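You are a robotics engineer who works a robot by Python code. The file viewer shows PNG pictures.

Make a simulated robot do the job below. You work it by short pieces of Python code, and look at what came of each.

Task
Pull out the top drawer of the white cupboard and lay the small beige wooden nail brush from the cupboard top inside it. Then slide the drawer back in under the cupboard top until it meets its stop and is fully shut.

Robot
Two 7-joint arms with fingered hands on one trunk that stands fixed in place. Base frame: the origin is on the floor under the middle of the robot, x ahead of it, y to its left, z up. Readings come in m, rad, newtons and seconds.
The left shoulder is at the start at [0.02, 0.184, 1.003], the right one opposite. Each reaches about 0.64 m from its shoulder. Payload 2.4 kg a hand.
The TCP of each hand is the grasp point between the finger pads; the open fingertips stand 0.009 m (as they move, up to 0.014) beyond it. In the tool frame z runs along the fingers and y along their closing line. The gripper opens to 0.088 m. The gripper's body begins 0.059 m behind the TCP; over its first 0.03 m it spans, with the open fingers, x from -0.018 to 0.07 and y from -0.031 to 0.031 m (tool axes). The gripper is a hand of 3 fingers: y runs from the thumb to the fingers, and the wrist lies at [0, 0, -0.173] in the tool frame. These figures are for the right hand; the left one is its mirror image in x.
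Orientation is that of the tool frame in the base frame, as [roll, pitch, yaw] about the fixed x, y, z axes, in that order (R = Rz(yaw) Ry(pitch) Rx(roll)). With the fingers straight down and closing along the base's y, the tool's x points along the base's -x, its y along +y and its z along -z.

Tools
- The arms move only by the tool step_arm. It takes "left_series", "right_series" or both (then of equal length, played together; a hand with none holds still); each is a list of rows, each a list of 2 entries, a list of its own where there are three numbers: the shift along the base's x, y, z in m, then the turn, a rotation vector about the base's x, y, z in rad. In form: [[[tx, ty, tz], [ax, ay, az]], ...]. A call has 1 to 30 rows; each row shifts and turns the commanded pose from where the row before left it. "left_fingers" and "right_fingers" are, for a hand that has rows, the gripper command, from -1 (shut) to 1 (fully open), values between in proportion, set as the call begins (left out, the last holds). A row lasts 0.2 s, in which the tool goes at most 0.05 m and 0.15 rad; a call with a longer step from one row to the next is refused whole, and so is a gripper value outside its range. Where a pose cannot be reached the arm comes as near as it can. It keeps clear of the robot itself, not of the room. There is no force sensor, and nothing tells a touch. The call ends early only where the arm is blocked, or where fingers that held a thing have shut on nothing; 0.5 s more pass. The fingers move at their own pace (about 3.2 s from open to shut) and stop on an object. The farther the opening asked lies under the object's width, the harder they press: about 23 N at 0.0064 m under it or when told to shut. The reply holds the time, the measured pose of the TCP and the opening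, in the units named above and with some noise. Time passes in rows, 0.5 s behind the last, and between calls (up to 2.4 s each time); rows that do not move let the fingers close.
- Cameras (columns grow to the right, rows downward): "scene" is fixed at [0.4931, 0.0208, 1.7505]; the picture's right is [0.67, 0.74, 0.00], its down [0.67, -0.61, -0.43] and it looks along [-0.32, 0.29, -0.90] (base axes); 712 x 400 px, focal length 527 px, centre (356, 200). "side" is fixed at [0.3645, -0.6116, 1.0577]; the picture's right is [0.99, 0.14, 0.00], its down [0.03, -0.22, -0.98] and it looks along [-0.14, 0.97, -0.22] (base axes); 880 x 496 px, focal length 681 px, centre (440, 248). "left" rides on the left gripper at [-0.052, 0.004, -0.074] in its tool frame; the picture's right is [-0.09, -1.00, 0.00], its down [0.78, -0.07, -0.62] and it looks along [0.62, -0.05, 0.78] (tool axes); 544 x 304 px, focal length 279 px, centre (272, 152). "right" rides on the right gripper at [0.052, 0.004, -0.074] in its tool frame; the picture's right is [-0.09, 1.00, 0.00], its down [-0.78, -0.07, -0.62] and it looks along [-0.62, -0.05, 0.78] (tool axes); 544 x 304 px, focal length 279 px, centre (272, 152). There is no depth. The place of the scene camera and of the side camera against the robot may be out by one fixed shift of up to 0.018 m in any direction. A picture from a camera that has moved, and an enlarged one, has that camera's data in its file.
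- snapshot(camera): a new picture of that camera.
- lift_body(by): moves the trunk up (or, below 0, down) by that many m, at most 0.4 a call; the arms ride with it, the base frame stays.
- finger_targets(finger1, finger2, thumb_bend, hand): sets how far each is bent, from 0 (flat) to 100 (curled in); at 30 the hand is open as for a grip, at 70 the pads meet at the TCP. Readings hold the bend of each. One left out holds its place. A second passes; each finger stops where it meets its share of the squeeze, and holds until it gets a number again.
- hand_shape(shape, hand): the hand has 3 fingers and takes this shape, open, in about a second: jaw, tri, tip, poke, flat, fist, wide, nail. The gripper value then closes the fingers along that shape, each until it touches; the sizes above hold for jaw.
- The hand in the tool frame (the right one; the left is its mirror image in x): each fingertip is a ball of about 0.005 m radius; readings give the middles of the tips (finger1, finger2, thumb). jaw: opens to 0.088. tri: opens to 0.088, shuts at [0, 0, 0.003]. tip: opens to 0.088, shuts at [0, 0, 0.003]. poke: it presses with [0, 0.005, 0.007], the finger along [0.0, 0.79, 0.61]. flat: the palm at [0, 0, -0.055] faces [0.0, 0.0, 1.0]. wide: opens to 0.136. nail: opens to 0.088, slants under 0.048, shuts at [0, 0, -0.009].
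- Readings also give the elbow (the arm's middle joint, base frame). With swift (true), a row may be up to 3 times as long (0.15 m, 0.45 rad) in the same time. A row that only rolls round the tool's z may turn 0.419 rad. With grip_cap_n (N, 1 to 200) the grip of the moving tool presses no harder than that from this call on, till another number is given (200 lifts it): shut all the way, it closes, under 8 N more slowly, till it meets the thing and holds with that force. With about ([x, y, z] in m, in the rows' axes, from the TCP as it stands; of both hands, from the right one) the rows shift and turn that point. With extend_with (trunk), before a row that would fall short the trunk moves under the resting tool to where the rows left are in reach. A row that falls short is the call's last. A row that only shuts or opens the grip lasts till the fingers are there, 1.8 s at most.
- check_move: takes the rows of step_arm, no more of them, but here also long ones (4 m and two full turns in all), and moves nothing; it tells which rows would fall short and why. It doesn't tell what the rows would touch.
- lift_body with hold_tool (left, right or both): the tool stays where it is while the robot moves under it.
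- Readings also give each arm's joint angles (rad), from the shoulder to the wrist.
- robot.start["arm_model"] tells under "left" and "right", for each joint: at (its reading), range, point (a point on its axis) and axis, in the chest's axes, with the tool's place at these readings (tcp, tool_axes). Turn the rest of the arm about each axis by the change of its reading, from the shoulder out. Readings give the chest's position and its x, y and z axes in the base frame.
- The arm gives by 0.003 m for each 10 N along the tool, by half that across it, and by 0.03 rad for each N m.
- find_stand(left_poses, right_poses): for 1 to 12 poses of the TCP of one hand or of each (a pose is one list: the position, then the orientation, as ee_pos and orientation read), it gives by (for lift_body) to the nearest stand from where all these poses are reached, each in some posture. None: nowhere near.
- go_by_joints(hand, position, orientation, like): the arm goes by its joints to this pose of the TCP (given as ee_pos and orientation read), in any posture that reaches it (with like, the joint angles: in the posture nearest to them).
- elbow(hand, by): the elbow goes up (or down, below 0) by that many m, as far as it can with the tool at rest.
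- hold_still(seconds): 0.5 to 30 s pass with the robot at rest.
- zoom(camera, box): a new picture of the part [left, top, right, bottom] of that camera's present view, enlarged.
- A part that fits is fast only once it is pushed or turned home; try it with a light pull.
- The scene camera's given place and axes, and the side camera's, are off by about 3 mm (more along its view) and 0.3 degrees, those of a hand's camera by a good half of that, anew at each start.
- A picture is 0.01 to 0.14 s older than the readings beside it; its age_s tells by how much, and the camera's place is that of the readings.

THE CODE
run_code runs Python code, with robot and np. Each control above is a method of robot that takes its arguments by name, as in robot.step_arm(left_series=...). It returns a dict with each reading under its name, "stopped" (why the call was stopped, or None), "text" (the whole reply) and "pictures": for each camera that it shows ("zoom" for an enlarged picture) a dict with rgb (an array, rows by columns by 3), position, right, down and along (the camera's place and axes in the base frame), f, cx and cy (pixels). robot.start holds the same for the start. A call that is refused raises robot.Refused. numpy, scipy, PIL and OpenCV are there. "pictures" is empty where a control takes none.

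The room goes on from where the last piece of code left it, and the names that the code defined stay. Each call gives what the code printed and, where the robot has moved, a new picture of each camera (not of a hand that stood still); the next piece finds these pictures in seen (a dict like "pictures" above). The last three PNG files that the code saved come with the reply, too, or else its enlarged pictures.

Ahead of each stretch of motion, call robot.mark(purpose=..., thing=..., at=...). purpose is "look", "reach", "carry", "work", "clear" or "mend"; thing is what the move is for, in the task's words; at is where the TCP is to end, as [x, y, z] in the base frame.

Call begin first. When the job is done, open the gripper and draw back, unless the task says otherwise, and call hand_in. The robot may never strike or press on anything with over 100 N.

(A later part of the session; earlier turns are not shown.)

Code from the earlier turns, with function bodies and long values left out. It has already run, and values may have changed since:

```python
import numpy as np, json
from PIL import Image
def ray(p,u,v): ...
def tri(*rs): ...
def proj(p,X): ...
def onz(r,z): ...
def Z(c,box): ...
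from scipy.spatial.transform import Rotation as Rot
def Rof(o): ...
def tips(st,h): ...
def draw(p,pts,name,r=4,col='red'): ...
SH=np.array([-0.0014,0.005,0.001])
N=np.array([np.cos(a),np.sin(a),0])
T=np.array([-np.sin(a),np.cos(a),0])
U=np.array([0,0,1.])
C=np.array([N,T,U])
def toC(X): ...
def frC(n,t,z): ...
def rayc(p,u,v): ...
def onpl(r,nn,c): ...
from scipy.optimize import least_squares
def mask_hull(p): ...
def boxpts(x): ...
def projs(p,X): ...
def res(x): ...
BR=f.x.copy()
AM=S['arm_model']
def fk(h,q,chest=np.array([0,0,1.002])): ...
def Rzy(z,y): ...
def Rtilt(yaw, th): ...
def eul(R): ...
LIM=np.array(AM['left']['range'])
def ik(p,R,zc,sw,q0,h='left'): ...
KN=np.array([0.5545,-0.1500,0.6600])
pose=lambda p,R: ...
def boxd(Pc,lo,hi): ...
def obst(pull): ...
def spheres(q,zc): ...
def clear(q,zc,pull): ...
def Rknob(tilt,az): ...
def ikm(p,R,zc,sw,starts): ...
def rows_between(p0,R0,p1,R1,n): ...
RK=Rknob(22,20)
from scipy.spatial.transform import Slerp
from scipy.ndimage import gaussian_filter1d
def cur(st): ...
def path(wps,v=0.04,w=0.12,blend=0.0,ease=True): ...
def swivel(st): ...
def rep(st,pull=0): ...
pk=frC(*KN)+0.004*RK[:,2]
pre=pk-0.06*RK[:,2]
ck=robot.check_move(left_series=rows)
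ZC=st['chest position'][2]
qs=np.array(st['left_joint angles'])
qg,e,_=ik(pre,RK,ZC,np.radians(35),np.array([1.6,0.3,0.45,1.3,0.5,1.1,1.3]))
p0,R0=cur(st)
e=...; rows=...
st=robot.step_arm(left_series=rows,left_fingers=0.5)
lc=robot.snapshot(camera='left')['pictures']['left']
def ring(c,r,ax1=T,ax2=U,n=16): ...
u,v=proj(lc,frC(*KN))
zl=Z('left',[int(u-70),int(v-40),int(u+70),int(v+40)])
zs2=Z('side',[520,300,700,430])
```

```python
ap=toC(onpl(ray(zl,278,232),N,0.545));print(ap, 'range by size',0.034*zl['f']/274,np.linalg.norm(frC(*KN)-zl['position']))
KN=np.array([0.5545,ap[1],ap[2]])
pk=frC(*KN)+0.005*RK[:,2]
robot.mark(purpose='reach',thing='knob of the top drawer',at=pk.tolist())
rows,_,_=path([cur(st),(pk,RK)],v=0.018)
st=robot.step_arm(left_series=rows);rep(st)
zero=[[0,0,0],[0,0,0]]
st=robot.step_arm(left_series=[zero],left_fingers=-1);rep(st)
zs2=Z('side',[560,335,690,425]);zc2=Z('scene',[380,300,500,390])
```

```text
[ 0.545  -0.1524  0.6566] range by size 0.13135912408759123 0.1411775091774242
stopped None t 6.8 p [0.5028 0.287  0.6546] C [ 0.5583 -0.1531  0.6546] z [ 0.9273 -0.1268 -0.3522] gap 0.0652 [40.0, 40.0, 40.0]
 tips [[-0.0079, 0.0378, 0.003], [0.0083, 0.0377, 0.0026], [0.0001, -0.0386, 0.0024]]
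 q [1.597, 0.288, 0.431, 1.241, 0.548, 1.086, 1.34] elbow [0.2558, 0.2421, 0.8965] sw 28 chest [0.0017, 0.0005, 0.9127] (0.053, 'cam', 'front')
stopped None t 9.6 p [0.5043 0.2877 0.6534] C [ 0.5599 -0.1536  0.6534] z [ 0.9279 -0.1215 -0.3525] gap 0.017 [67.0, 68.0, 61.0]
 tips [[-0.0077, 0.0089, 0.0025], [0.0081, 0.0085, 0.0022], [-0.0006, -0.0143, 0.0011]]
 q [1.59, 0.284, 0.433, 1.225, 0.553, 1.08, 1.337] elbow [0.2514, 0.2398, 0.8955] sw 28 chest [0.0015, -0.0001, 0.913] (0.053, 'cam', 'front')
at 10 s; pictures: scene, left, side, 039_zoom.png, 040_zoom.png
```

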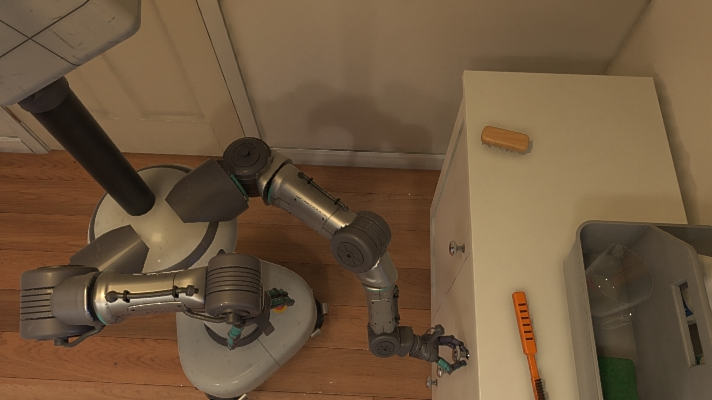

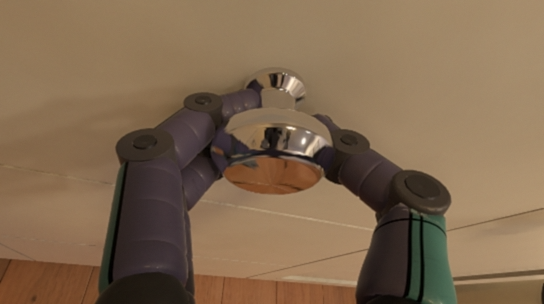

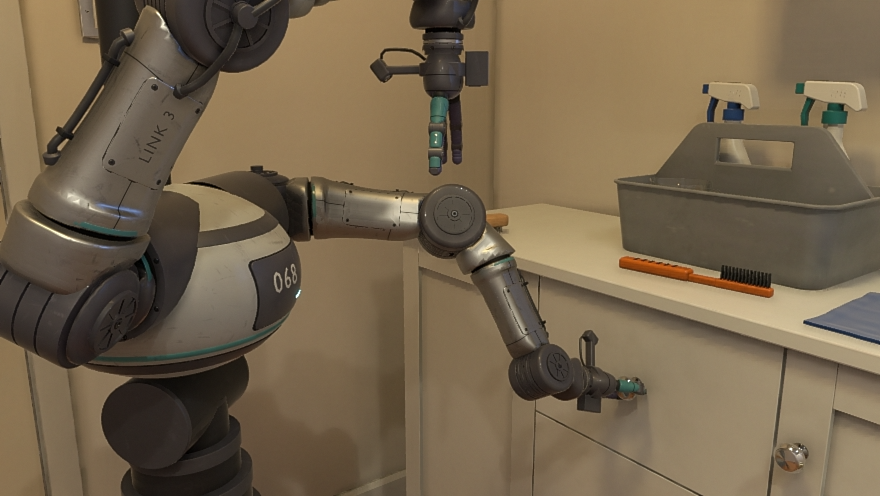

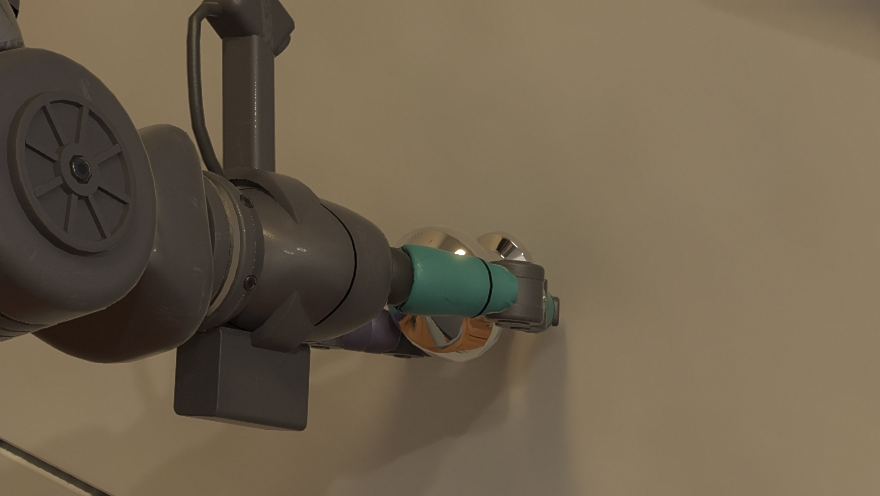

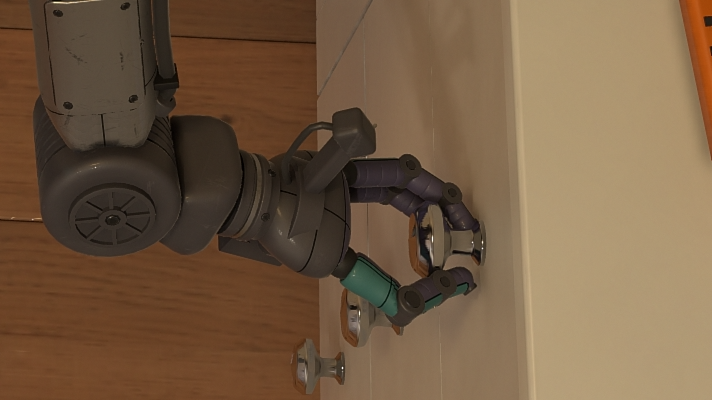

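```python
st_closed=st;lc_closed=seen['left']
print([proj(zc2,x+SH) for x in tips(st,'left')])
robot.mark(purpose='work',thing='top drawer',at=(pk-0.20*N).tolist())
rows,_,_=path([(pk,RK),(pk-0.20*N,RK)],v=0.015)
ck=robot.check_move(left_series=rows);print(len(rows),ck['text'])
if 'every row is in reach' in ck['text']:
    st=robot.step_arm(left_series=rows);rep(st,0.2)
    zc3=Z('scene',[280,220,560,400]);zs3=Z('side',[380,250,820,496]);rc3=robot.snapshot(camera='right')['pictures']['right']
```

```text
[array([452.4876, 224.4695]), array([434.1226, 240.7594]), array([446.776 , 277.6051])]
16 every row is in reach
left fingertips at the last pose, as now bent (base frame): [[0.357, 0.156, 0.657], [0.357, 0.148, 0.643], [0.371, 0.136, 0.658]]
stopped None t 13.1 p [0.3621 0.1458 0.6543] C [ 0.359  -0.1533  0.6543] z [ 0.9267 -0.1227 -0.3553] gap 0.0167 [68.0, 69.0, 61.0]
 tips [[-0.0077, 0.0089, 0.0025], [0.0081, 0.0085, 0.0022], [-0.0006, -0.0143, 0.0011]]
 q [1.58, 0.035, 0.627, 1.834, 0.73, 1.796, 1.616] elbow [0.2594, 0.1786, 0.892] sw 49 chest [0.0013, -0.0003, 0.913] (0.053, 'cam', 'front')
at 13 s; pictures: scene, left, side, 044_zoom.png, 045_zoom.png
```

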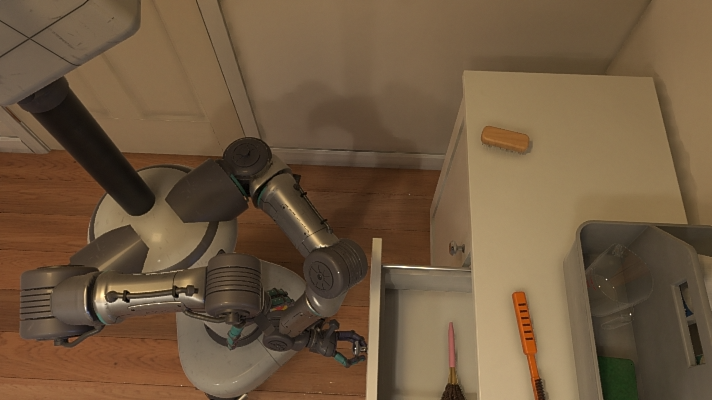

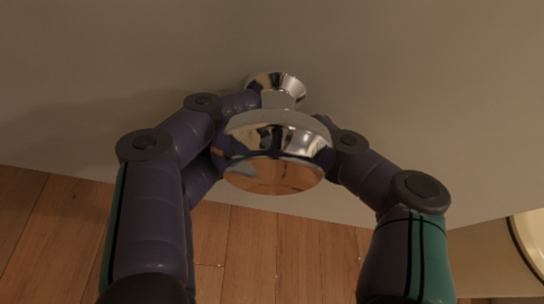

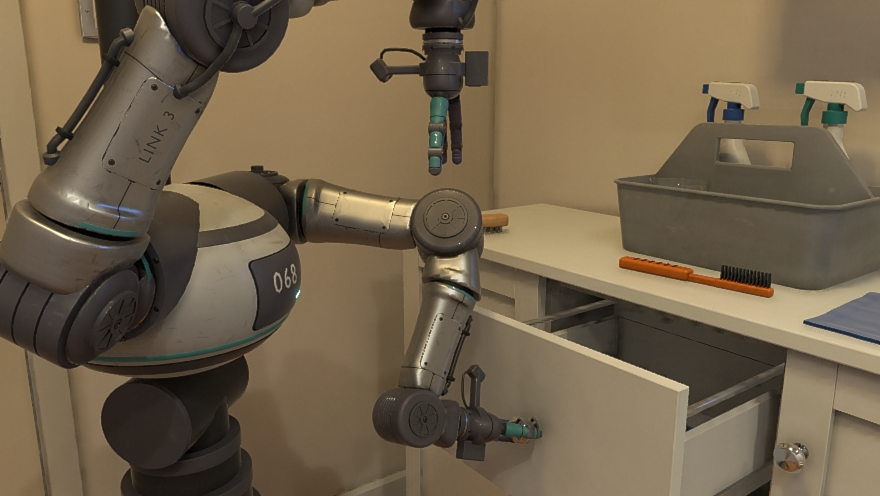

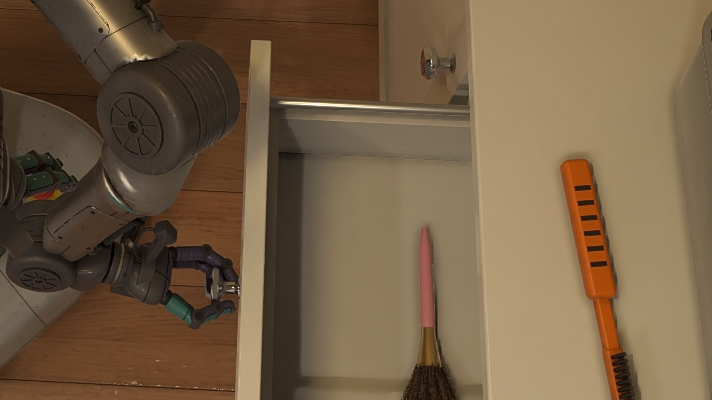

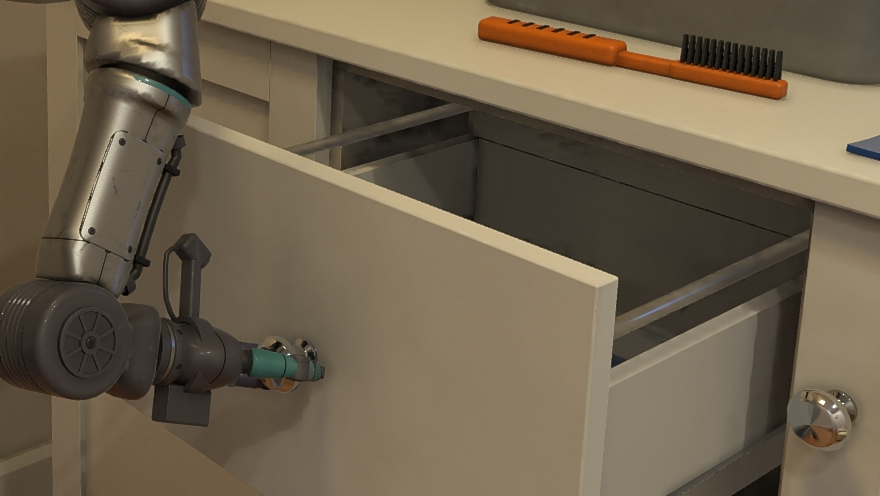

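```python
Image.fromarray(rc3['rgb'].astype(np.uint8)).resize((1088,608),Image.LANCZOS).save('a.png')
zr3=Z('right',[230,40,544,220]);Image.fromarray(zr3['rgb'].astype(np.uint8)).resize((1088,608),Image.LANCZOS).save('b.png')
zs4=Z('side',[500,270,800,440]);Image.fromarray(np.clip((zs4['rgb']/255.)**0.6*255,0,255).astype(np.uint8)).save('c.png')
print('front top left corners',toC(onz(rayc(zc3,251,40),0.777)),toC(onz(rayc(zc3,271,41),0.777)))
print('rail',tri(rayc(zc3,470,111),rayc(zs3,335,141)))
for uv in [(290,152),(465,106)]: print('railL',[toC(onpl(rayc(zs3,*uv),T,t)) for t in (0.03,0.02)])
for uv in [(617,326),(808,238),(611,372),(802,280),(680,488),(616,277),(598,288)]: print('R',uv,[toC(onpl(rayc(zs3,*uv),T,t)) for t in (-0.32,-0.33,-0.345)])
for uv in [(280,104),(465,111),(280,119),(280,153),(470,161)]: print('sc',uv,[toC(onpl(rayc(zc3,*uv),T,t)) for t in (0.03,0.02,0.01)])
```

```text
front top left corners [0.3748 0.0442 0.777 ] [0.3926 0.0441 0.777 ]
rail (array([0.3946, 0.4189, 0.7103]), [0.0084, 0.0084])
railL [array([0.5278, 0.03  , 0.7088]), array([0.5181, 0.02  , 0.7136])]
railL [array([0.7353, 0.03  , 0.7075]), array([0.7227, 0.02  , 0.7123])]
R (617, 326) [array([ 0.4296, -0.32  ,  0.7298]), array([ 0.4134, -0.33  ,  0.7385]), array([ 0.389 , -0.345 ,  0.7516])]
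R (808, 238) [array([ 0.6288, -0.32  ,  0.7296]), array([ 0.6073, -0.33  ,  0.7383]), array([ 0.575 , -0.345 ,  0.7514])]
R (611, 372) [array([ 0.4277, -0.32  ,  0.7039]), array([ 0.4115, -0.33  ,  0.7133]), array([ 0.3873, -0.345 ,  0.7274])]
R (802, 280) [array([ 0.6275, -0.32  ,  0.7023]), array([ 0.606 , -0.33  ,  0.7117]), array([ 0.5738, -0.345 ,  0.7259])]
R (680, 488) [array([ 0.5092, -0.32  ,  0.604 ]), array([ 0.4909, -0.33  ,  0.6161]), array([ 0.4633, -0.345 ,  0.6343])]
R (616, 277) [array([ 0.4247, -0.32  ,  0.7589]), array([ 0.4086, -0.33  ,  0.7669]), array([ 0.3845, -0.345 ,  0.7788])]
R (598, 288) [array([ 0.4092, -0.32  ,  0.757 ]), array([ 0.3935, -0.33  ,  0.765 ]), array([ 0.37 , -0.345,  0.777])]
sc (280, 104) [array([0.4077, 0.03  , 0.6451]), array([0.4064, 0.02  , 0.6751]), array([0.4051, 0.01  , 0.705 ])]
sc (465, 111) [array([0.5884, 0.03  , 0.6504]), array([0.5822, 0.02  , 0.6802]), array([0.5761, 0.01  , 0.71  ])]
sc (280, 119) [array([0.4101, 0.03  , 0.5971]), array([0.4088, 0.02  , 0.6284]), array([0.4074, 0.01  , 0.6596])]
sc (280, 153) [array([0.4164, 0.03  , 0.4737]), array([0.4149, 0.02  , 0.5083]), array([0.4134, 0.01  , 0.5429])]
sc (470, 161) [array([0.6272, 0.03  , 0.4782]), array([0.6199, 0.02  , 0.5127]), array([0.6127, 0.01  , 0.5472])]
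at 13 s; pictures: a.png, b.png, c.png
```

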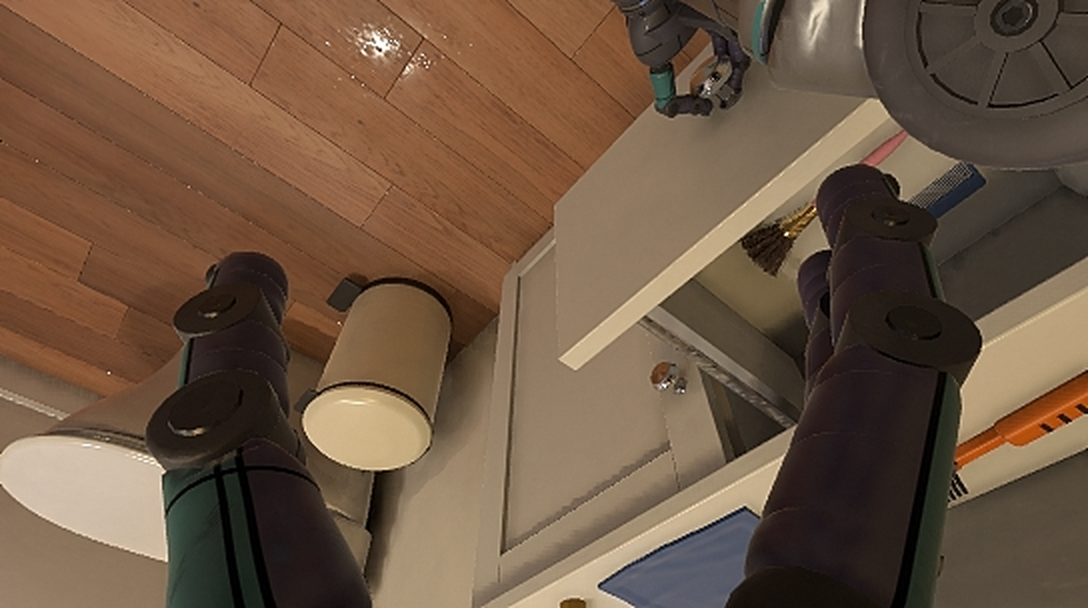

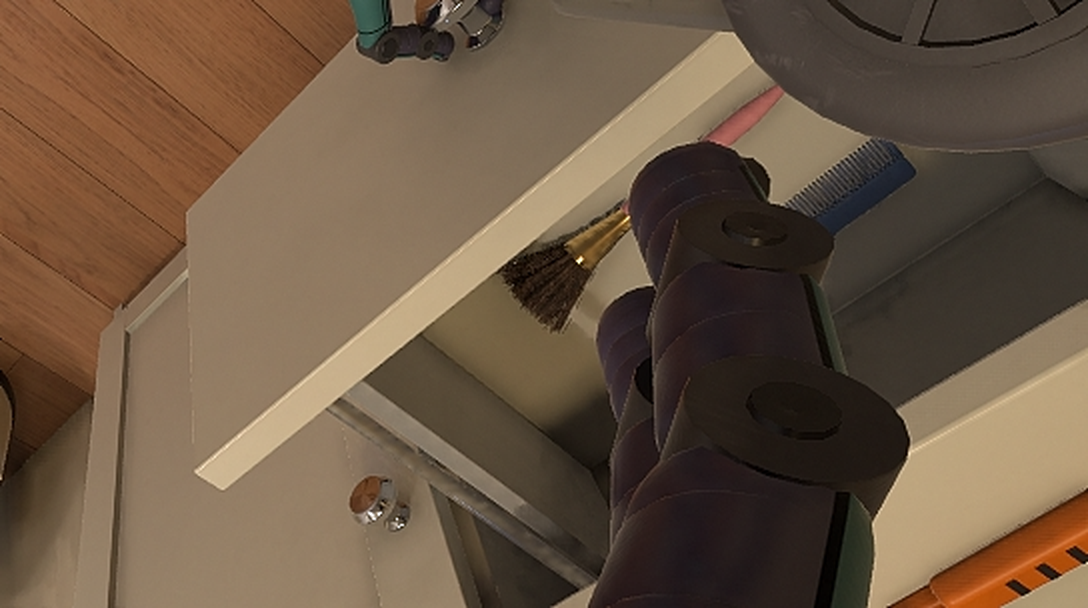

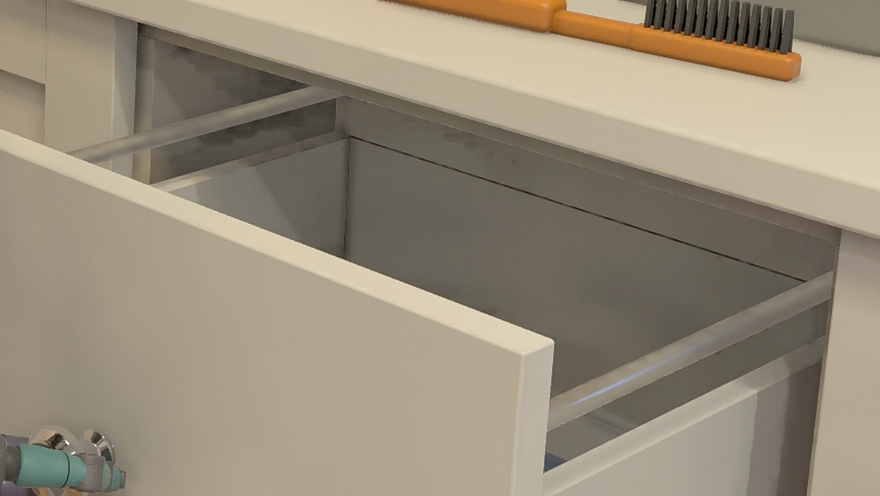

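```python
SH2=np.array([-0.0005,0.0075,0.004])
def rayc(p,u,v,sh=None):
    o,d=ray(p,u,v);return o-(SH2 if sh is None else sh),d
for a_,b_ in [((428,327),(313,104)),((429,365),(287.5,127))]:
    x,e=tri(rayc(zc3,*a_),ray(zr3,*b_));print('pink',toC(x),e)
x,e=tri(rayc(zs4,553,340),ray(zr3,111,244.5));print('front corner in',toC(x),e)
x,e=tri(rayc(zs4,524,354),ray(zr3,97.5,235));print('front corner out',toC(x),e)
print('front top left',toC(onz(rayc(zc3,251,40),0.774)),toC(onz(rayc(zc3,271,41),0.774)))
for z in (0.56,0.575,0.59):
    print(z,'floor R edge',toC(onz(ray(zr3,212,167),z)),toC(onz(ray(zr3,296,234),z)),'back L corner',toC(onz(ray(zr3,523,88),z)),'L edge',toC(onz(rayc(zc3,280,153),z)),toC(onz(rayc(zc3,470,161),z)))
for uv in [(425,227),(428,327),(403,399),(455,399),(273,399)]: print(uv,toC(onz(rayc(zc3,*uv),0.58)))
print(toC(onz(rayc(zc3,273,399),0.69)),toC(onz(rayc(zc3,279,119),0.69)))
```

```text
pink [ 0.5569 -0.1651  0.5714] [0.0005, 0.0005]
pink [ 0.5554 -0.2014  0.5786] [0.0001, 0.0001]
front corner in [ 0.387  -0.3445  0.7744] [0.0008, 0.0008]
front corner out [ 0.3711 -0.3442  0.7735] [0.0007, 0.0007]
front top left [0.3724 0.0431 0.774 ] [0.3902 0.043  0.774 ]
0.56 floor R edge [ 0.5452 -0.3051  0.56  ] [ 0.7362 -0.3051  0.56  ] back L corner [0.7362 0.006  0.56  ] L edge [0.4101 0.0031 0.56  ] [0.607  0.0043 0.56  ]
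0.575 floor R edge [ 0.5344 -0.3001  0.575 ] [ 0.7197 -0.3     0.575 ] back L corner [0.7198 0.0019 0.575 ] L edge [ 0.4095 -0.0013  0.575 ] [ 0.6038 -0.0001  0.575 ]
0.59 floor R edge [ 0.5236 -0.295   0.59  ] [ 0.7033 -0.295   0.59  ] back L corner [ 0.7034 -0.0022  0.59  ] L edge [ 0.4088 -0.0056  0.59  ] [ 0.6007 -0.0044  0.59  ]
(425, 227) [ 0.5551 -0.0711  0.58  ]
(428, 327) [ 0.5552 -0.1669  0.58  ]
(403, 399) [ 0.53  -0.233  0.58 ]
(455, 399) [ 0.5785 -0.2306  0.58  ]
(273, 399) [ 0.4086 -0.239   0.58  ]
[ 0.4038 -0.2485  0.69  ] [ 0.4027 -0.0019  0.69  ]
at 13 s; pictures: none, as the robot has not moved
```

```python
def obst(pull):
    f=0.572-pull
    o={'top':([0.562,-0.75,0.776],[0.99,0.455,0.797]),'doorL':([0.572,0.047,0],[0.99,0.44,0.776]),'doorR':([0.572,-0.74,0],[0.99,-0.347,0.776]),
       'front':([f,-0.345,0.539],[f+0.018,0.044,0.775]),'caddy':([0.68,-0.45,0.8],[0.95,0.02,1.0]),'orange':([0.61,-0.3,0.8],[0.66,-0.05,0.835])}
    if pull>0.02:
        o['sideL']=([f,-0.002,0.55],[0.6,0.014,0.73]);o['sideR']=([f,-0.316,0.55],[0.6,-0.30,0.73]);o['infront']=([f,-0.316,0.55],[f+0.036,0.014,0.70])
    return o
for pull in (0.20,0.23,0.25):
    out=[]
    for yaw in (-45,-30,-15):
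        for n_ in (0.47,0.485,0.50):
            for t_ in (-0.15,-0.18):
                cs=[]
                for sw in (10,30,50):
                    q,e,pts=ik(frC(n_+0.2-pull,t_,0.593),Rtilt(yaw,28),ZC,np.radians(sw),np.array([1.5,0.3,0.5,1.0,0.5,-0.3,0.]))
                    cs.append(clear(q,ZC,pull) if e<0.01 else (-1,))
                out.append((min(c[0] for c in cs),yaw,n_,t_,cs))
    print(pull)
    for o in sorted(out)[::-1][:5]: print('  ',o)
rows,_,_=path([(pk-0.2*N,RK),(pk-0.24*N,RK),(pk-0.24*N-0.035*RK[:,2],RK)],v=0.012)
print(robot.check_move(left_series=rows)['text'])
```

```text
0.2
   (0.027, -45, 0.5, -0.18, [(0.029, 'fore', 'front'), (0.03, 'fore', 'front'), (0.027, 'fore', 'front')])
   (0.027, -45, 0.485, -0.18, [(0.027, 'fore', 'front'), (0.029, 'fore', 'front'), (0.027, 'fore', 'front')])
   (0.024, -30, 0.5, -0.15, [(0.024, 'wrist', 'sideL'), (0.025, 'wrist', 'sideL'), (0.024, 'fore', 'sideL')])
   (0.024, -30, 0.5, -0.18, [(0.024, 'fore', 'front'), (0.027, 'fore', 'front'), (0.025, 'fore', 'front')])
   (0.022, -45, 0.47, -0.15, [(0.022, 'wrist', 'sideL'), (0.022, 'wrist', 'sideL'), (0.022, 'fore', 'sideL')])
0.23
   (0.041, -45, 0.5, -0.18, [(0.047, 'fore', 'front'), (0.05, 'fore', 'front'), (0.041, 'fore', 'sideL')])
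   (0.039, -45, 0.485, -0.18, [(0.039, 'fore', 'front'), (0.043, 'fore', 'front'), (0.042, 'fore', 'sideL')])
   (0.035, -30, 0.5, -0.18, [(0.035, 'fore', 'front'), (0.039, 'fore', 'front'), (0.04, 'fore', 'front')])
   (0.03, -45, 0.47, -0.18, [(0.03, 'fore', 'front'), (0.031, 'hand', 'infront'), (0.031, 'hand', 'infront')])
   (0.026, -30, 0.485, -0.18, [(0.026, 'fore', 'front'), (0.029, 'wrist', 'front'), (0.026, 'wrist', 'front')])
0.25
   (0.043, -45, 0.485, -0.18, [(0.045, 'fore', 'front'), (0.046, 'hand', 'infront'), (0.043, 'fore', 'sideL')])
   (0.042, -45, 0.5, -0.18, [(0.051, 'wrist', 'sideL'), (0.052, 'wrist', 'sideL'), (0.042, 'fore', 'sideL')])
   (0.039, -30, 0.5, -0.18, [(0.041, 'fore', 'front'), (0.042, 'wrist', 'infront'), (0.039, 'wrist', 'infront')])
   (0.031, -45, 0.47, -0.18, [(0.031, 'hand', 'infront'), (0.031, 'hand', 'infront'), (0.031, 'hand', 'infront')])
   (0.026, -30, 0.485, -0.15, [(0.026, 'wrist', 'infront'), (0.027, 'wrist', 'sideL'), (0.026, 'fore', 'sideL')])
every row is in reach
left fingertips at the last pose, as now bent (base frame): [[0.303, 0.108, 0.669], [0.303, 0.1, 0.656], [0.317, 0.088, 0.67]]
at 13 s; pictures: scene, side
```

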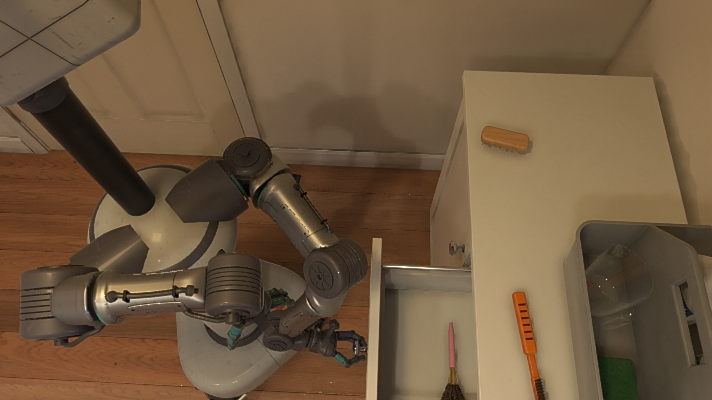

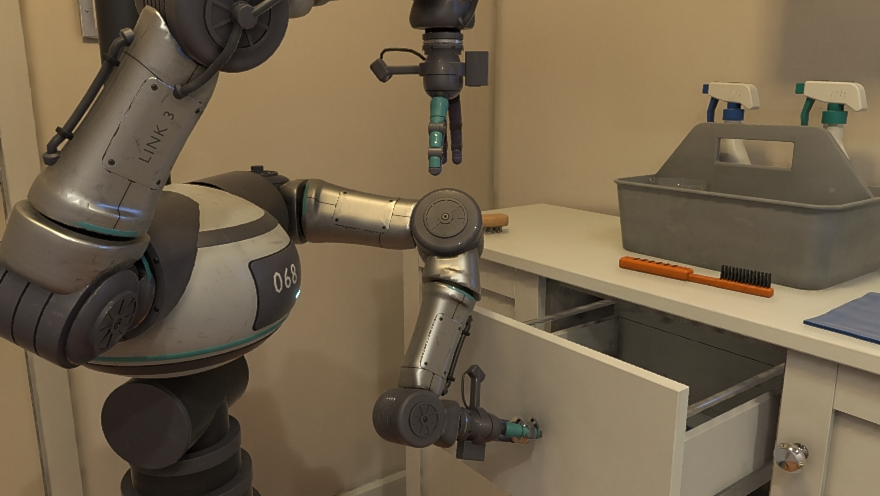

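```python
PULL=0.225
robot.mark(purpose='work',thing='top drawer',at=(pk-PULL*N).tolist())
rows,_,_=path([(pk-0.2*N,RK),(pk-PULL*N,RK)],v=0.009)
st=robot.step_arm(left_series=rows);rep(st,PULL)
robot.mark(purpose='clear',thing='knob of the top drawer',at=(pk-PULL*N-0.04*RK[:,2]).tolist())
st=robot.step_arm(left_series=[zero],left_fingers=0.5);rep(st,PULL)
BC=BR[:3]+SH-SH2
RB=Rtilt(32.1,28)
preB=BC-0.06*RB[:,2]
p0,R0=cur(st)
qa,e,_=ik(p0-0.04*RK[:,2],RK,ZC,np.radians(swivel(st)),np.array(st['left_joint angles']));print(qa,e)
qb,e,_=ik(preB,RB,ZC,np.radians(20),np.array([2.66,1.07,-0.46,0.65,-0.3,-1.03,1.07]));print(qb,e)
for s in np.linspace(0,1,11):
    q=qa+(qb-qa)*s;p,R,pts,_=fk('left',q,np.array([0,0,ZC]));print(round(s,2),toC(p),toC(R[:,2]),toC(R[:,1]),clear(q,ZC,PULL))
```

```text
stopped None t 14.4 p [0.3449 0.1288 0.6531] C [ 0.3348 -0.1531  0.6531] z [ 0.9281 -0.1215 -0.3518] gap 0.0167 [68.0, 69.0, 61.0]
 tips [[-0.0077, 0.0089, 0.0025], [0.0081, 0.0085, 0.0022], [-0.0006, -0.0143, 0.0011]]
 q [1.616, -0.108, 0.572, 1.855, 0.874, 1.78, 1.73] elbow [0.2559, 0.1456, 0.9009] sw 44 chest [0.0002, -0.0008, 0.9121] (0.046, 'cam', 'front')
stopped None t 16.3 p [0.344  0.1278 0.6532] C [ 0.3335 -0.1532  0.6532] z [ 0.9262 -0.1287 -0.3544] gap 0.0669 [39.0, 40.0, 39.0]
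 tips [[-0.0079, 0.0407, 0.0035], [0.0085, 0.0379, 0.0036], [-0.0006, -0.0389, 0.0013]]
 q [1.618, -0.108, 0.571, 1.862, 0.871, 1.782, 1.731] elbow [0.2578, 0.1418, 0.9025] sw 42 chest [-0.0, -0.0008, 0.9121] (0.046, 'cam', 'front')
[ 1.6709 -0.2503  0.5941  1.9343  1.0409  1.8161  1.8465] 1.7242060298844074e-09
[ 2.9257  0.8622 -0.8483  0.9484 -0.0795 -0.9466  0.9955] 3.672865230505556e-09
0.0 [ 0.2964 -0.148   0.6673] [ 0.9272 -0.1281 -0.352 ] [ 0.      0.9397 -0.342 ] (0.084, 'cam', 'front')
0.1 [ 0.3748 -0.1693  0.6777] [ 0.9236 -0.14   -0.3569] [-0.0108  0.9211 -0.3892] (0.005, 'cam', 'front')
0.2 [ 0.4539 -0.1802  0.7078] [ 0.9191 -0.1794 -0.3509] [ 0.0184  0.909  -0.4164] (-0.031, 'hand', 'front')
0.3 [ 0.5272 -0.1748  0.7523] [ 0.9127 -0.2254 -0.3408] [ 0.0705  0.9084 -0.412 ] (-0.002, 'wrist', 'front')
0.4 [ 0.5895 -0.1497  0.8031] [ 0.9032 -0.2616 -0.3404] [ 0.1262  0.9197 -0.3719] (0.02, 'hand', 'top')
0.5 [ 0.6373 -0.1047  0.8512] [ 0.8896 -0.2769 -0.3633] [ 0.1695  0.9386 -0.3004] (0.028, 'hand', 'orange')
0.6 [ 0.6682 -0.0421  0.8889] [ 0.8682 -0.2665 -0.4185] [ 0.193   0.9585 -0.21  ] (0.035, 'cam', 'caddy')
0.7 [0.681  0.0333 0.9108] [ 0.8296 -0.2317 -0.5081] [ 0.1998  0.9728 -0.1173] (0.03, 'cam', 'caddy')
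0.8 [0.6749 0.1146 0.9144] [ 0.7582 -0.1816 -0.6262] [ 0.201   0.9788 -0.0404] (0.092, 'cam', 'caddy')
0.9 [0.6497 0.194  0.901 ] [ 0.6376 -0.1329 -0.7588] [0.2079 0.9781 0.0034] (0.13, 'hand', 'top')
1.0 [0.6074 0.2634 0.8747] [ 0.4575 -0.1052 -0.8829] [0.2241 0.9746 0.    ] (0.113, 'hand', 'top')
at 16 s; pictures: scene, left, side
```

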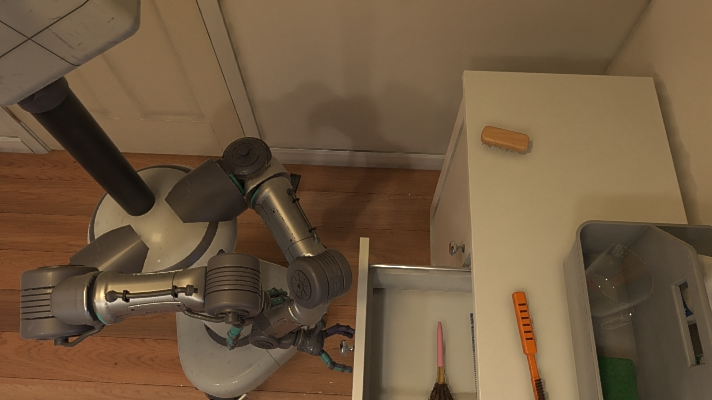

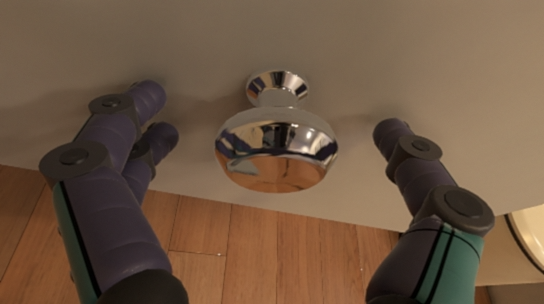

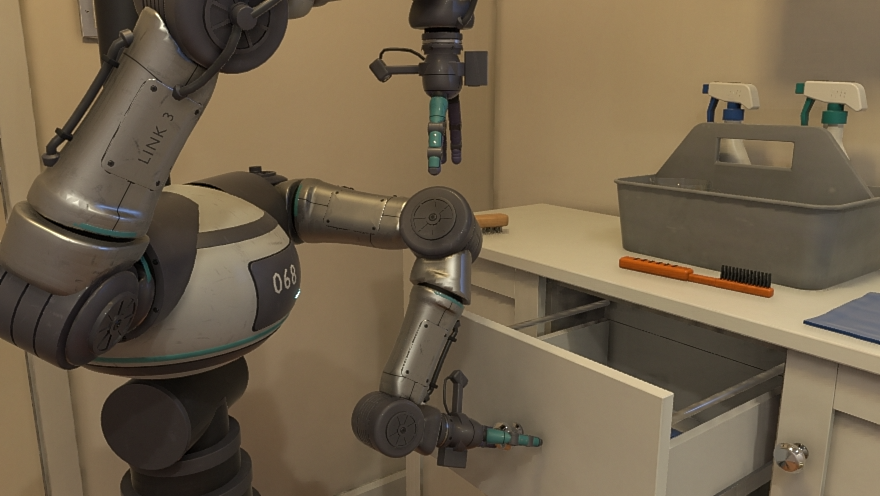

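```python
from scipy.interpolate import BSpline
mL=AM['left'];PT=np.array(mL['point']);AX=np.array(mL['axis']);AX/=np.linalg.norm(AX,axis=1)[:,None];AT=np.array(mL['at'])
def fkv(Q,zc):
    M=len(Q);R=np.tile(np.eye(3),(M,1,1));t=np.zeros((M,3));pts=[];axs=[];ch=np.array([0,0,zc])
    for i in range(7):
        pts.append(R@PT[i]+t+ch);axs.append(R@AX[i])
        Ri=Rot.from_rotvec(np.outer(Q[:,i]-AT[i],AX[i])).as_matrix()
        t=t+np.einsum('mij,mj->mi',R,PT[i]-Ri@PT[i]);R=R@Ri
    return R@np.array(mL['tcp'])+t+ch,R@np.array(mL['tool_axes']).T,pts,axs
def sphv(Q,zc,gap=0.065,load=None):
    p,R,pts,axs=fkv(Q,zc);Cs=[];rs=[];nm=[]
    def seg(a,b,r,n,k=5):
        for s in np.linspace(0,1,k): Cs.append(a+(b-a)*s);rs.append(r);nm.append(n)
    seg(pts[2]*0.6+pts[3]*0.4,pts[3],0.038,'upper',4);seg(pts[3]-0.015*axs[3],pts[3]+0.015*axs[3],0.044,'elbow',2);seg(pts[4],pts[5],0.034,'fore',6)
    seg(pts[5]-0.012*axs[5],pts[5]+0.012*axs[5],0.034,'wrist',2);seg(pts[5],p-0.075*R[:,:,2],0.03,'hand',4)
    def tp(v,r,n): Cs.append(p+R@np.array(v));rs.append(r);nm.append(n)
    tp([-0.057,0.004,-0.08],0.018,'cam');tp([0.032,0,-0.085],0.022,'box')
    g=gap/2+0.005
    for v in ([0.008,g,0.003],[-0.008,g,0.003],[0,-g,0.003]): tp(v,0.006,'tip')
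    for v in ([0.008,g+0.003,-0.03],[-0.008,g+0.003,-0.03],[0,-g-0.003,-0.03]): tp(v,0.009,'knuckle')
    if load is not None:
        for v in load: tp(v,0.022,'load')
    return np.stack(Cs,1),np.array(rs),nm,p,R
def segd(X,a,b):
    a,b=np.array(a),np.array(b);s=np.clip((X-a)@(b-a)/((b-a)@(b-a)),0,1);return np.linalg.norm(X-a-s[...,None]*(b-a),axis=-1)
def dists(Q,zc,pull,gap=0.065,load=None,knob=True):
    X,r,nm,p,R=sphv(Q,zc,gap,load);Xc=X@C.T;out={}
    for k,(lo,hi) in obst(pull).items():
        d=np.maximum(np.array(lo)-Xc,Xc-np.array(hi));out[k]=np.linalg.norm(np.maximum(d,0),axis=-1)+np.minimum(d.max(-1),0)-r
    dz=zc-1.002
    if knob: out['knob']=np.linalg.norm(Xc-np.array([0.550-pull,-0.152,0.657]),axis=-1)-0.017-r
    out['rfing']=np.minimum(segd(X,[0.275,0.076,1.085+dz],[0.275,0.06,1.15+dz])-0.015,segd(X,[0.275,-0.023,1.085+dz],[0.275,-0.01,1.15+dz])-0.01)-r
    out['rhand']=segd(X,[0.275,0.027,1.17+dz],[0.275,0.027,1.26+dz])-0.045-r
    out['rfore']=segd(X,[0.134,-0.14,1.21+dz],[0.275,0.027,1.26+dz])-0.04-r
    out['chest']=segd(X,[0.02,-0.04,zc-0.01],[0.02,0.04,zc-0.01])-0.10-r
    out['col']=segd(X,[0,0,0.2],[0,0,zc])-0.075-r
    return out,nm,p,R
def plan(qa,qb,pull,m=0.04,gap=0.065,load=None,via=[],K=9,M=41,init=None):
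    k=3;kn=np.r_[[0]*k,np.linspace(0,1,K-k+1),[1]*k];s=np.linspace(0,1,M);B=BSpline(kn,np.eye(K),k)(s)
    gre=np.array([kn[i+1:i+k+1].mean() for i in range(K)])
    da,nm,_,_=dists(np.array([qa,qb]),ZC,pull,gap,load)
    need={kk:np.minimum(m,np.minimum(v[0][None]+s[:,None]*0.15,v[1][None]+(1-s[:,None])*0.15)) for kk,v in da.items()}
    def Qof(x): return B@np.r_[[qa],x.reshape(-1,7),[qb]]
    def r(x):
        Q=Qof(x);d,_,p,R=dists(Q,ZC,pull,gap,load)
        o=[np.diff(Q,axis=0).ravel()*0.5,np.diff(p,axis=0).ravel()*8,np.diff(p,2,axis=0).ravel()*20,np.diff(R,axis=0).ravel()*1.0,
           (np.maximum(0,Q-(np.maximum(LIM[:,1]-0.15,np.maximum(qa,qb))))+np.maximum(0,np.minimum(LIM[:,0]+0.2,np.minimum(qa,qb))-Q)).ravel()*3]
        for kk in d: o.append(np.sqrt((np.maximum(0,need[kk]-d[kk])**2).sum(1))*30)
        for fn in via: o.append(fn(s,p,R,Q))
        return np.concatenate(o)
    x0=(qa+np.outer(gre,qb-qa))[1:-1] if init is None else np.array([init(g) for g in gre[1:-1]])
    f=least_squares(r,x0.ravel(),max_nfev=60);Q=Qof(f.x);return Q
def show(Q,pull,gap=0.065,load=None,step=3):
    d,nm,p,R=dists(Q,ZC,pull,gap,load)
    for i in list(range(0,len(Q)-1,step))+[len(Q)-1]:
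        kk=min(d,key=lambda k:d[k][i].min());j=d[kk][i].argmin()
        print(i,toC(p[i]).round(3),toC(R[i][:,2]).round(2),Q[i].round(2),round(d[kk][i][j],3),nm[j],kk)
p0,R0=cur(st)
qa,e,_=ik(p0,R0,ZC,np.radians(swivel(st)),np.array(st['left_joint angles']))
preB=BC-0.05*RB[:,2]
qb,e,_=ik(preB,RB,ZC,np.radians(12),np.array([2.66,1.07,-0.46,0.65,-0.3,-1.03,1.07]));print(qb,e)
qm,e,_=ik(frC(0.31,-0.03,0.82),Rtilt(10,35),ZC,np.radians(25),np.array([2.3,0.3,0,2.2,0.5,0.5,1.2]));print(qm,e)
Q=plan(qa,qb,PULL,init=lambda g: qa+(qm-qa)*g/0.4 if g<0.4 else qm+(qb-qm)*(g-0.4)/0.6)
show(Q,PULL)
def rowsQ(Q,st,pend,Rend,v=0.04,w=0.12,ease=True):
    p,R,_,_=fkv(Q,ZC);p0,R0=cur(st);s=np.linspace(0,1,len(Q))[:,None]
    p=p+(1-s)*(p0-p[0])+s*(pend-p[-1]);w_=[(p0,R0)]+list(zip(p[1:-1],R[1:-1]))+[(pend,Rend)]
    return path(w_,v=v,w=w,ease=ease)
rows,Pq,Rq=rowsQ(Q,st,preB,RB,v=0.035,w=0.11)
print(len(rows),robot.check_move(left_series=rows)['text'])
```

```text
[ 2.8248  0.8474 -0.8965  0.9307  0.09   -0.9334  0.9152] 3.761484318335642e-09
[ 2.9671  0.5784  0.4046  2.5133  1.8353  0.8836 -0.0824] 0.31584113932457286
0 [ 0.333 -0.153  0.653] [ 0.93 -0.13 -0.35] [ 1.62 -0.12  0.56  1.85  0.88  1.77  1.74] 0.002 tip front
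3 [ 0.318 -0.128  0.732] [ 0.85 -0.05 -0.53] [1.87 0.15 0.87 2.22 1.07 1.83 1.46] 0.018 tip front
6 [ 0.317 -0.103  0.794] [ 0.8   0.01 -0.61] [2.06 0.34 1.06 2.36 1.3  1.86 1.22] 0.026 tip front
9 [ 0.337 -0.078  0.822] [ 0.81  0.1  -0.58] [2.21 0.42 1.01 2.39 1.4  1.86 1.07] 0.037 fore rfing
12 [ 0.374 -0.055  0.828] [ 0.85  0.2  -0.49] [2.35 0.42 0.77 2.37 1.36 1.77 1.  ] 0.041 wrist rfing
15 [ 0.413 -0.031  0.827] [ 0.85  0.24 -0.47] [2.51 0.35 0.45 2.36 1.29 1.52 0.95] 0.045 box front
18 [ 0.446 -0.003  0.826] [ 0.82  0.22 -0.53] [2.68 0.27 0.13 2.36 1.22 1.14 0.89] 0.047 box front
21 [0.474 0.028 0.829] [ 0.78  0.17 -0.6 ] [ 2.79  0.2  -0.17  2.34  1.1   0.77  0.85] 0.061 box front
24 [0.5   0.063 0.834] [ 0.75  0.12 -0.66] [ 2.82  0.17 -0.43  2.28  0.94  0.47  0.84] 0.059 tip top
27 [0.525 0.1   0.84 ] [ 0.7   0.09 -0.71] [ 2.82  0.2  -0.65  2.15  0.75  0.2   0.85] 0.044 tip top
30 [0.549 0.136 0.847] [ 0.65  0.03 -0.76] [ 2.82  0.28 -0.81  1.96  0.59 -0.06  0.86] 0.04 tip top
33 [0.571 0.174 0.853] [ 0.58 -0.02 -0.81] [ 2.82  0.41 -0.91  1.72  0.44 -0.33  0.88] 0.045 tip top
36 [0.59  0.212 0.859] [ 0.51 -0.06 -0.86] [ 2.83  0.58 -0.96  1.41  0.29 -0.59  0.9 ] 0.05 tip top
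39 [0.607 0.25  0.864] [ 0.46 -0.09 -0.88] [ 2.82  0.77 -0.93  1.06  0.14 -0.85  0.92] 0.055 tip top
40 [0.612 0.262 0.866] [ 0.46 -0.11 -0.88] [ 2.82  0.85 -0.9   0.93  0.09 -0.93  0.92] 0.056 tip top
21 every row is in reach
left fingertips at the last pose, as now bent (base frame): [[0.232, 0.657, 0.867], [0.221, 0.647, 0.86], [0.268, 0.586, 0.864]]
at 16 s; pictures: scene, side
```

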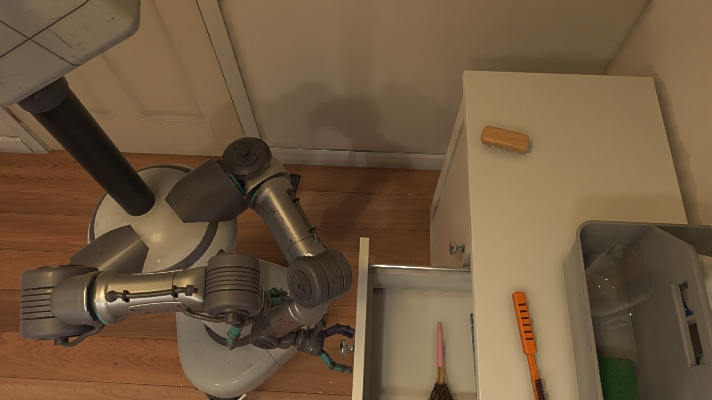

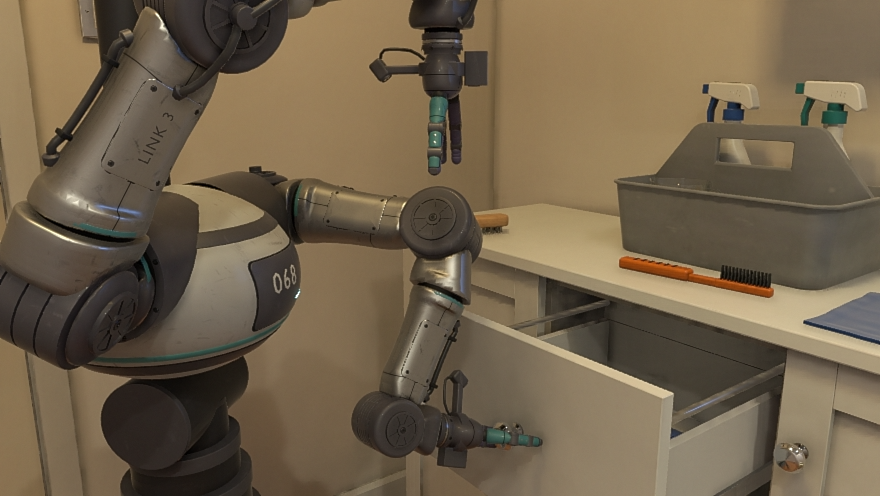

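```python
_ob=obst
BRUSH_ON=True
def obst(pull):
    o=_ob(pull)
    if BRUSH_ON:
        c=toC(BC);o['brush']=(c-[0.05,0.028,0.025],c+[0.05,0.028,0.011])
    return o
p1=p0-0.028*N+0.02*U+0.005*T
qa1,e,_=ik(p1,R0,ZC,np.radians(47),qa);print(qa1,e)
preB=BC-0.055*RB[:,2]
qb,e,_=ik(preB,RB,ZC,np.radians(12),qb)
Q0=Q.copy()
Q=plan(qa1,qb,PULL,m=0.045,init=lambda g:Q0[int(round(g*40))])
show(Q,PULL)
p,R,_,_=fkv(Q,ZC)
rows,Pq,Rq=path([(p0,R0)]+list(zip(p[:-1],R[:-1]))+[(preB,RB)],v=0.035,w=0.11,blend=0.35)
print(Pq[:6]@C.T)
print(len(rows),robot.check_move(left_series=rows)['text'])
```

```text
[ 1.6546 -0.1532  0.6451  1.9566  0.9607  1.8718  1.7786] 1.7126930883964578e-09
0 [ 0.305 -0.148  0.673] [ 0.93 -0.13 -0.35] [ 1.65 -0.15  0.65  1.96  0.96  1.87  1.78] 0.018 tip knob
3 [ 0.289 -0.168  0.718] [ 0.83 -0.23 -0.51] [1.74 0.06 0.93 2.14 0.88 1.88 1.5 ] 0.033 tip knob
6 [ 0.28  -0.195  0.758] [ 0.76 -0.35 -0.55] [1.78 0.17 1.12 2.19 0.83 1.86 1.27] 0.047 tip front
9 [ 0.281 -0.21   0.797] [ 0.72 -0.46 -0.52] [1.77 0.28 1.28 2.24 0.73 1.87 1.04] 0.043 tip front
12 [ 0.3   -0.206  0.832] [ 0.73 -0.52 -0.44] [1.79 0.4  1.35 2.32 0.64 1.88 0.86] 0.044 tip front
15 [ 0.331 -0.188  0.845] [ 0.78 -0.5  -0.38] [1.94 0.5  1.21 2.36 0.63 1.8  0.83] 0.045 tip front
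18 [ 0.378 -0.157  0.84 ] [ 0.83 -0.4  -0.39] [2.21 0.53 0.87 2.37 0.71 1.61 0.92] 0.045 wrist rfing
21 [ 0.426 -0.114  0.833] [ 0.85 -0.29 -0.44] [2.49 0.48 0.46 2.36 0.75 1.3  1.01] 0.045 box front
24 [ 0.466 -0.069  0.834] [ 0.82 -0.23 -0.52] [2.71 0.36 0.07 2.33 0.72 0.89 1.05] 0.055 box front
27 [ 0.502 -0.015  0.844] [ 0.77 -0.17 -0.61] [ 2.83  0.24 -0.27  2.23  0.64  0.47  1.05] 0.061 tip top
30 [0.536 0.044 0.857] [ 0.7  -0.11 -0.71] [ 2.84  0.21 -0.56  2.05  0.54  0.07  1.03] 0.052 tip top
33 [0.565 0.105 0.873] [ 0.62 -0.08 -0.78] [ 2.82  0.28 -0.76  1.8   0.42 -0.28  1.  ] 0.064 tip top
36 [0.587 0.172 0.883] [ 0.53 -0.07 -0.84] [ 2.83  0.46 -0.89  1.49  0.27 -0.58  0.98] 0.043 tip brush
39 [0.605 0.24  0.877] [ 0.47 -0.09 -0.88] [ 2.84  0.73 -0.92  1.09  0.13 -0.85  0.93] 0.032 tip brush
40 [0.61  0.263 0.87 ] [ 0.46 -0.11 -0.88] [ 2.84  0.84 -0.91  0.94  0.09 -0.94  0.91] 0.029 tip brush
[[ 0.3335 -0.1532  0.6532]
 [ 0.3222 -0.1512  0.6614]
 [ 0.3048 -0.1498  0.6769]
 [ 0.2959 -0.1566  0.6964]
 [ 0.288  -0.1714  0.7219]
 [ 0.2817 -0.1897  0.7497]]
26 every row is in reach
left fingertips at the last pose, as now bent (base frame): [[0.23, 0.655, 0.872], [0.22, 0.646, 0.864], [0.266, 0.584, 0.869]]
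at 16 s; pictures: scene, side
```

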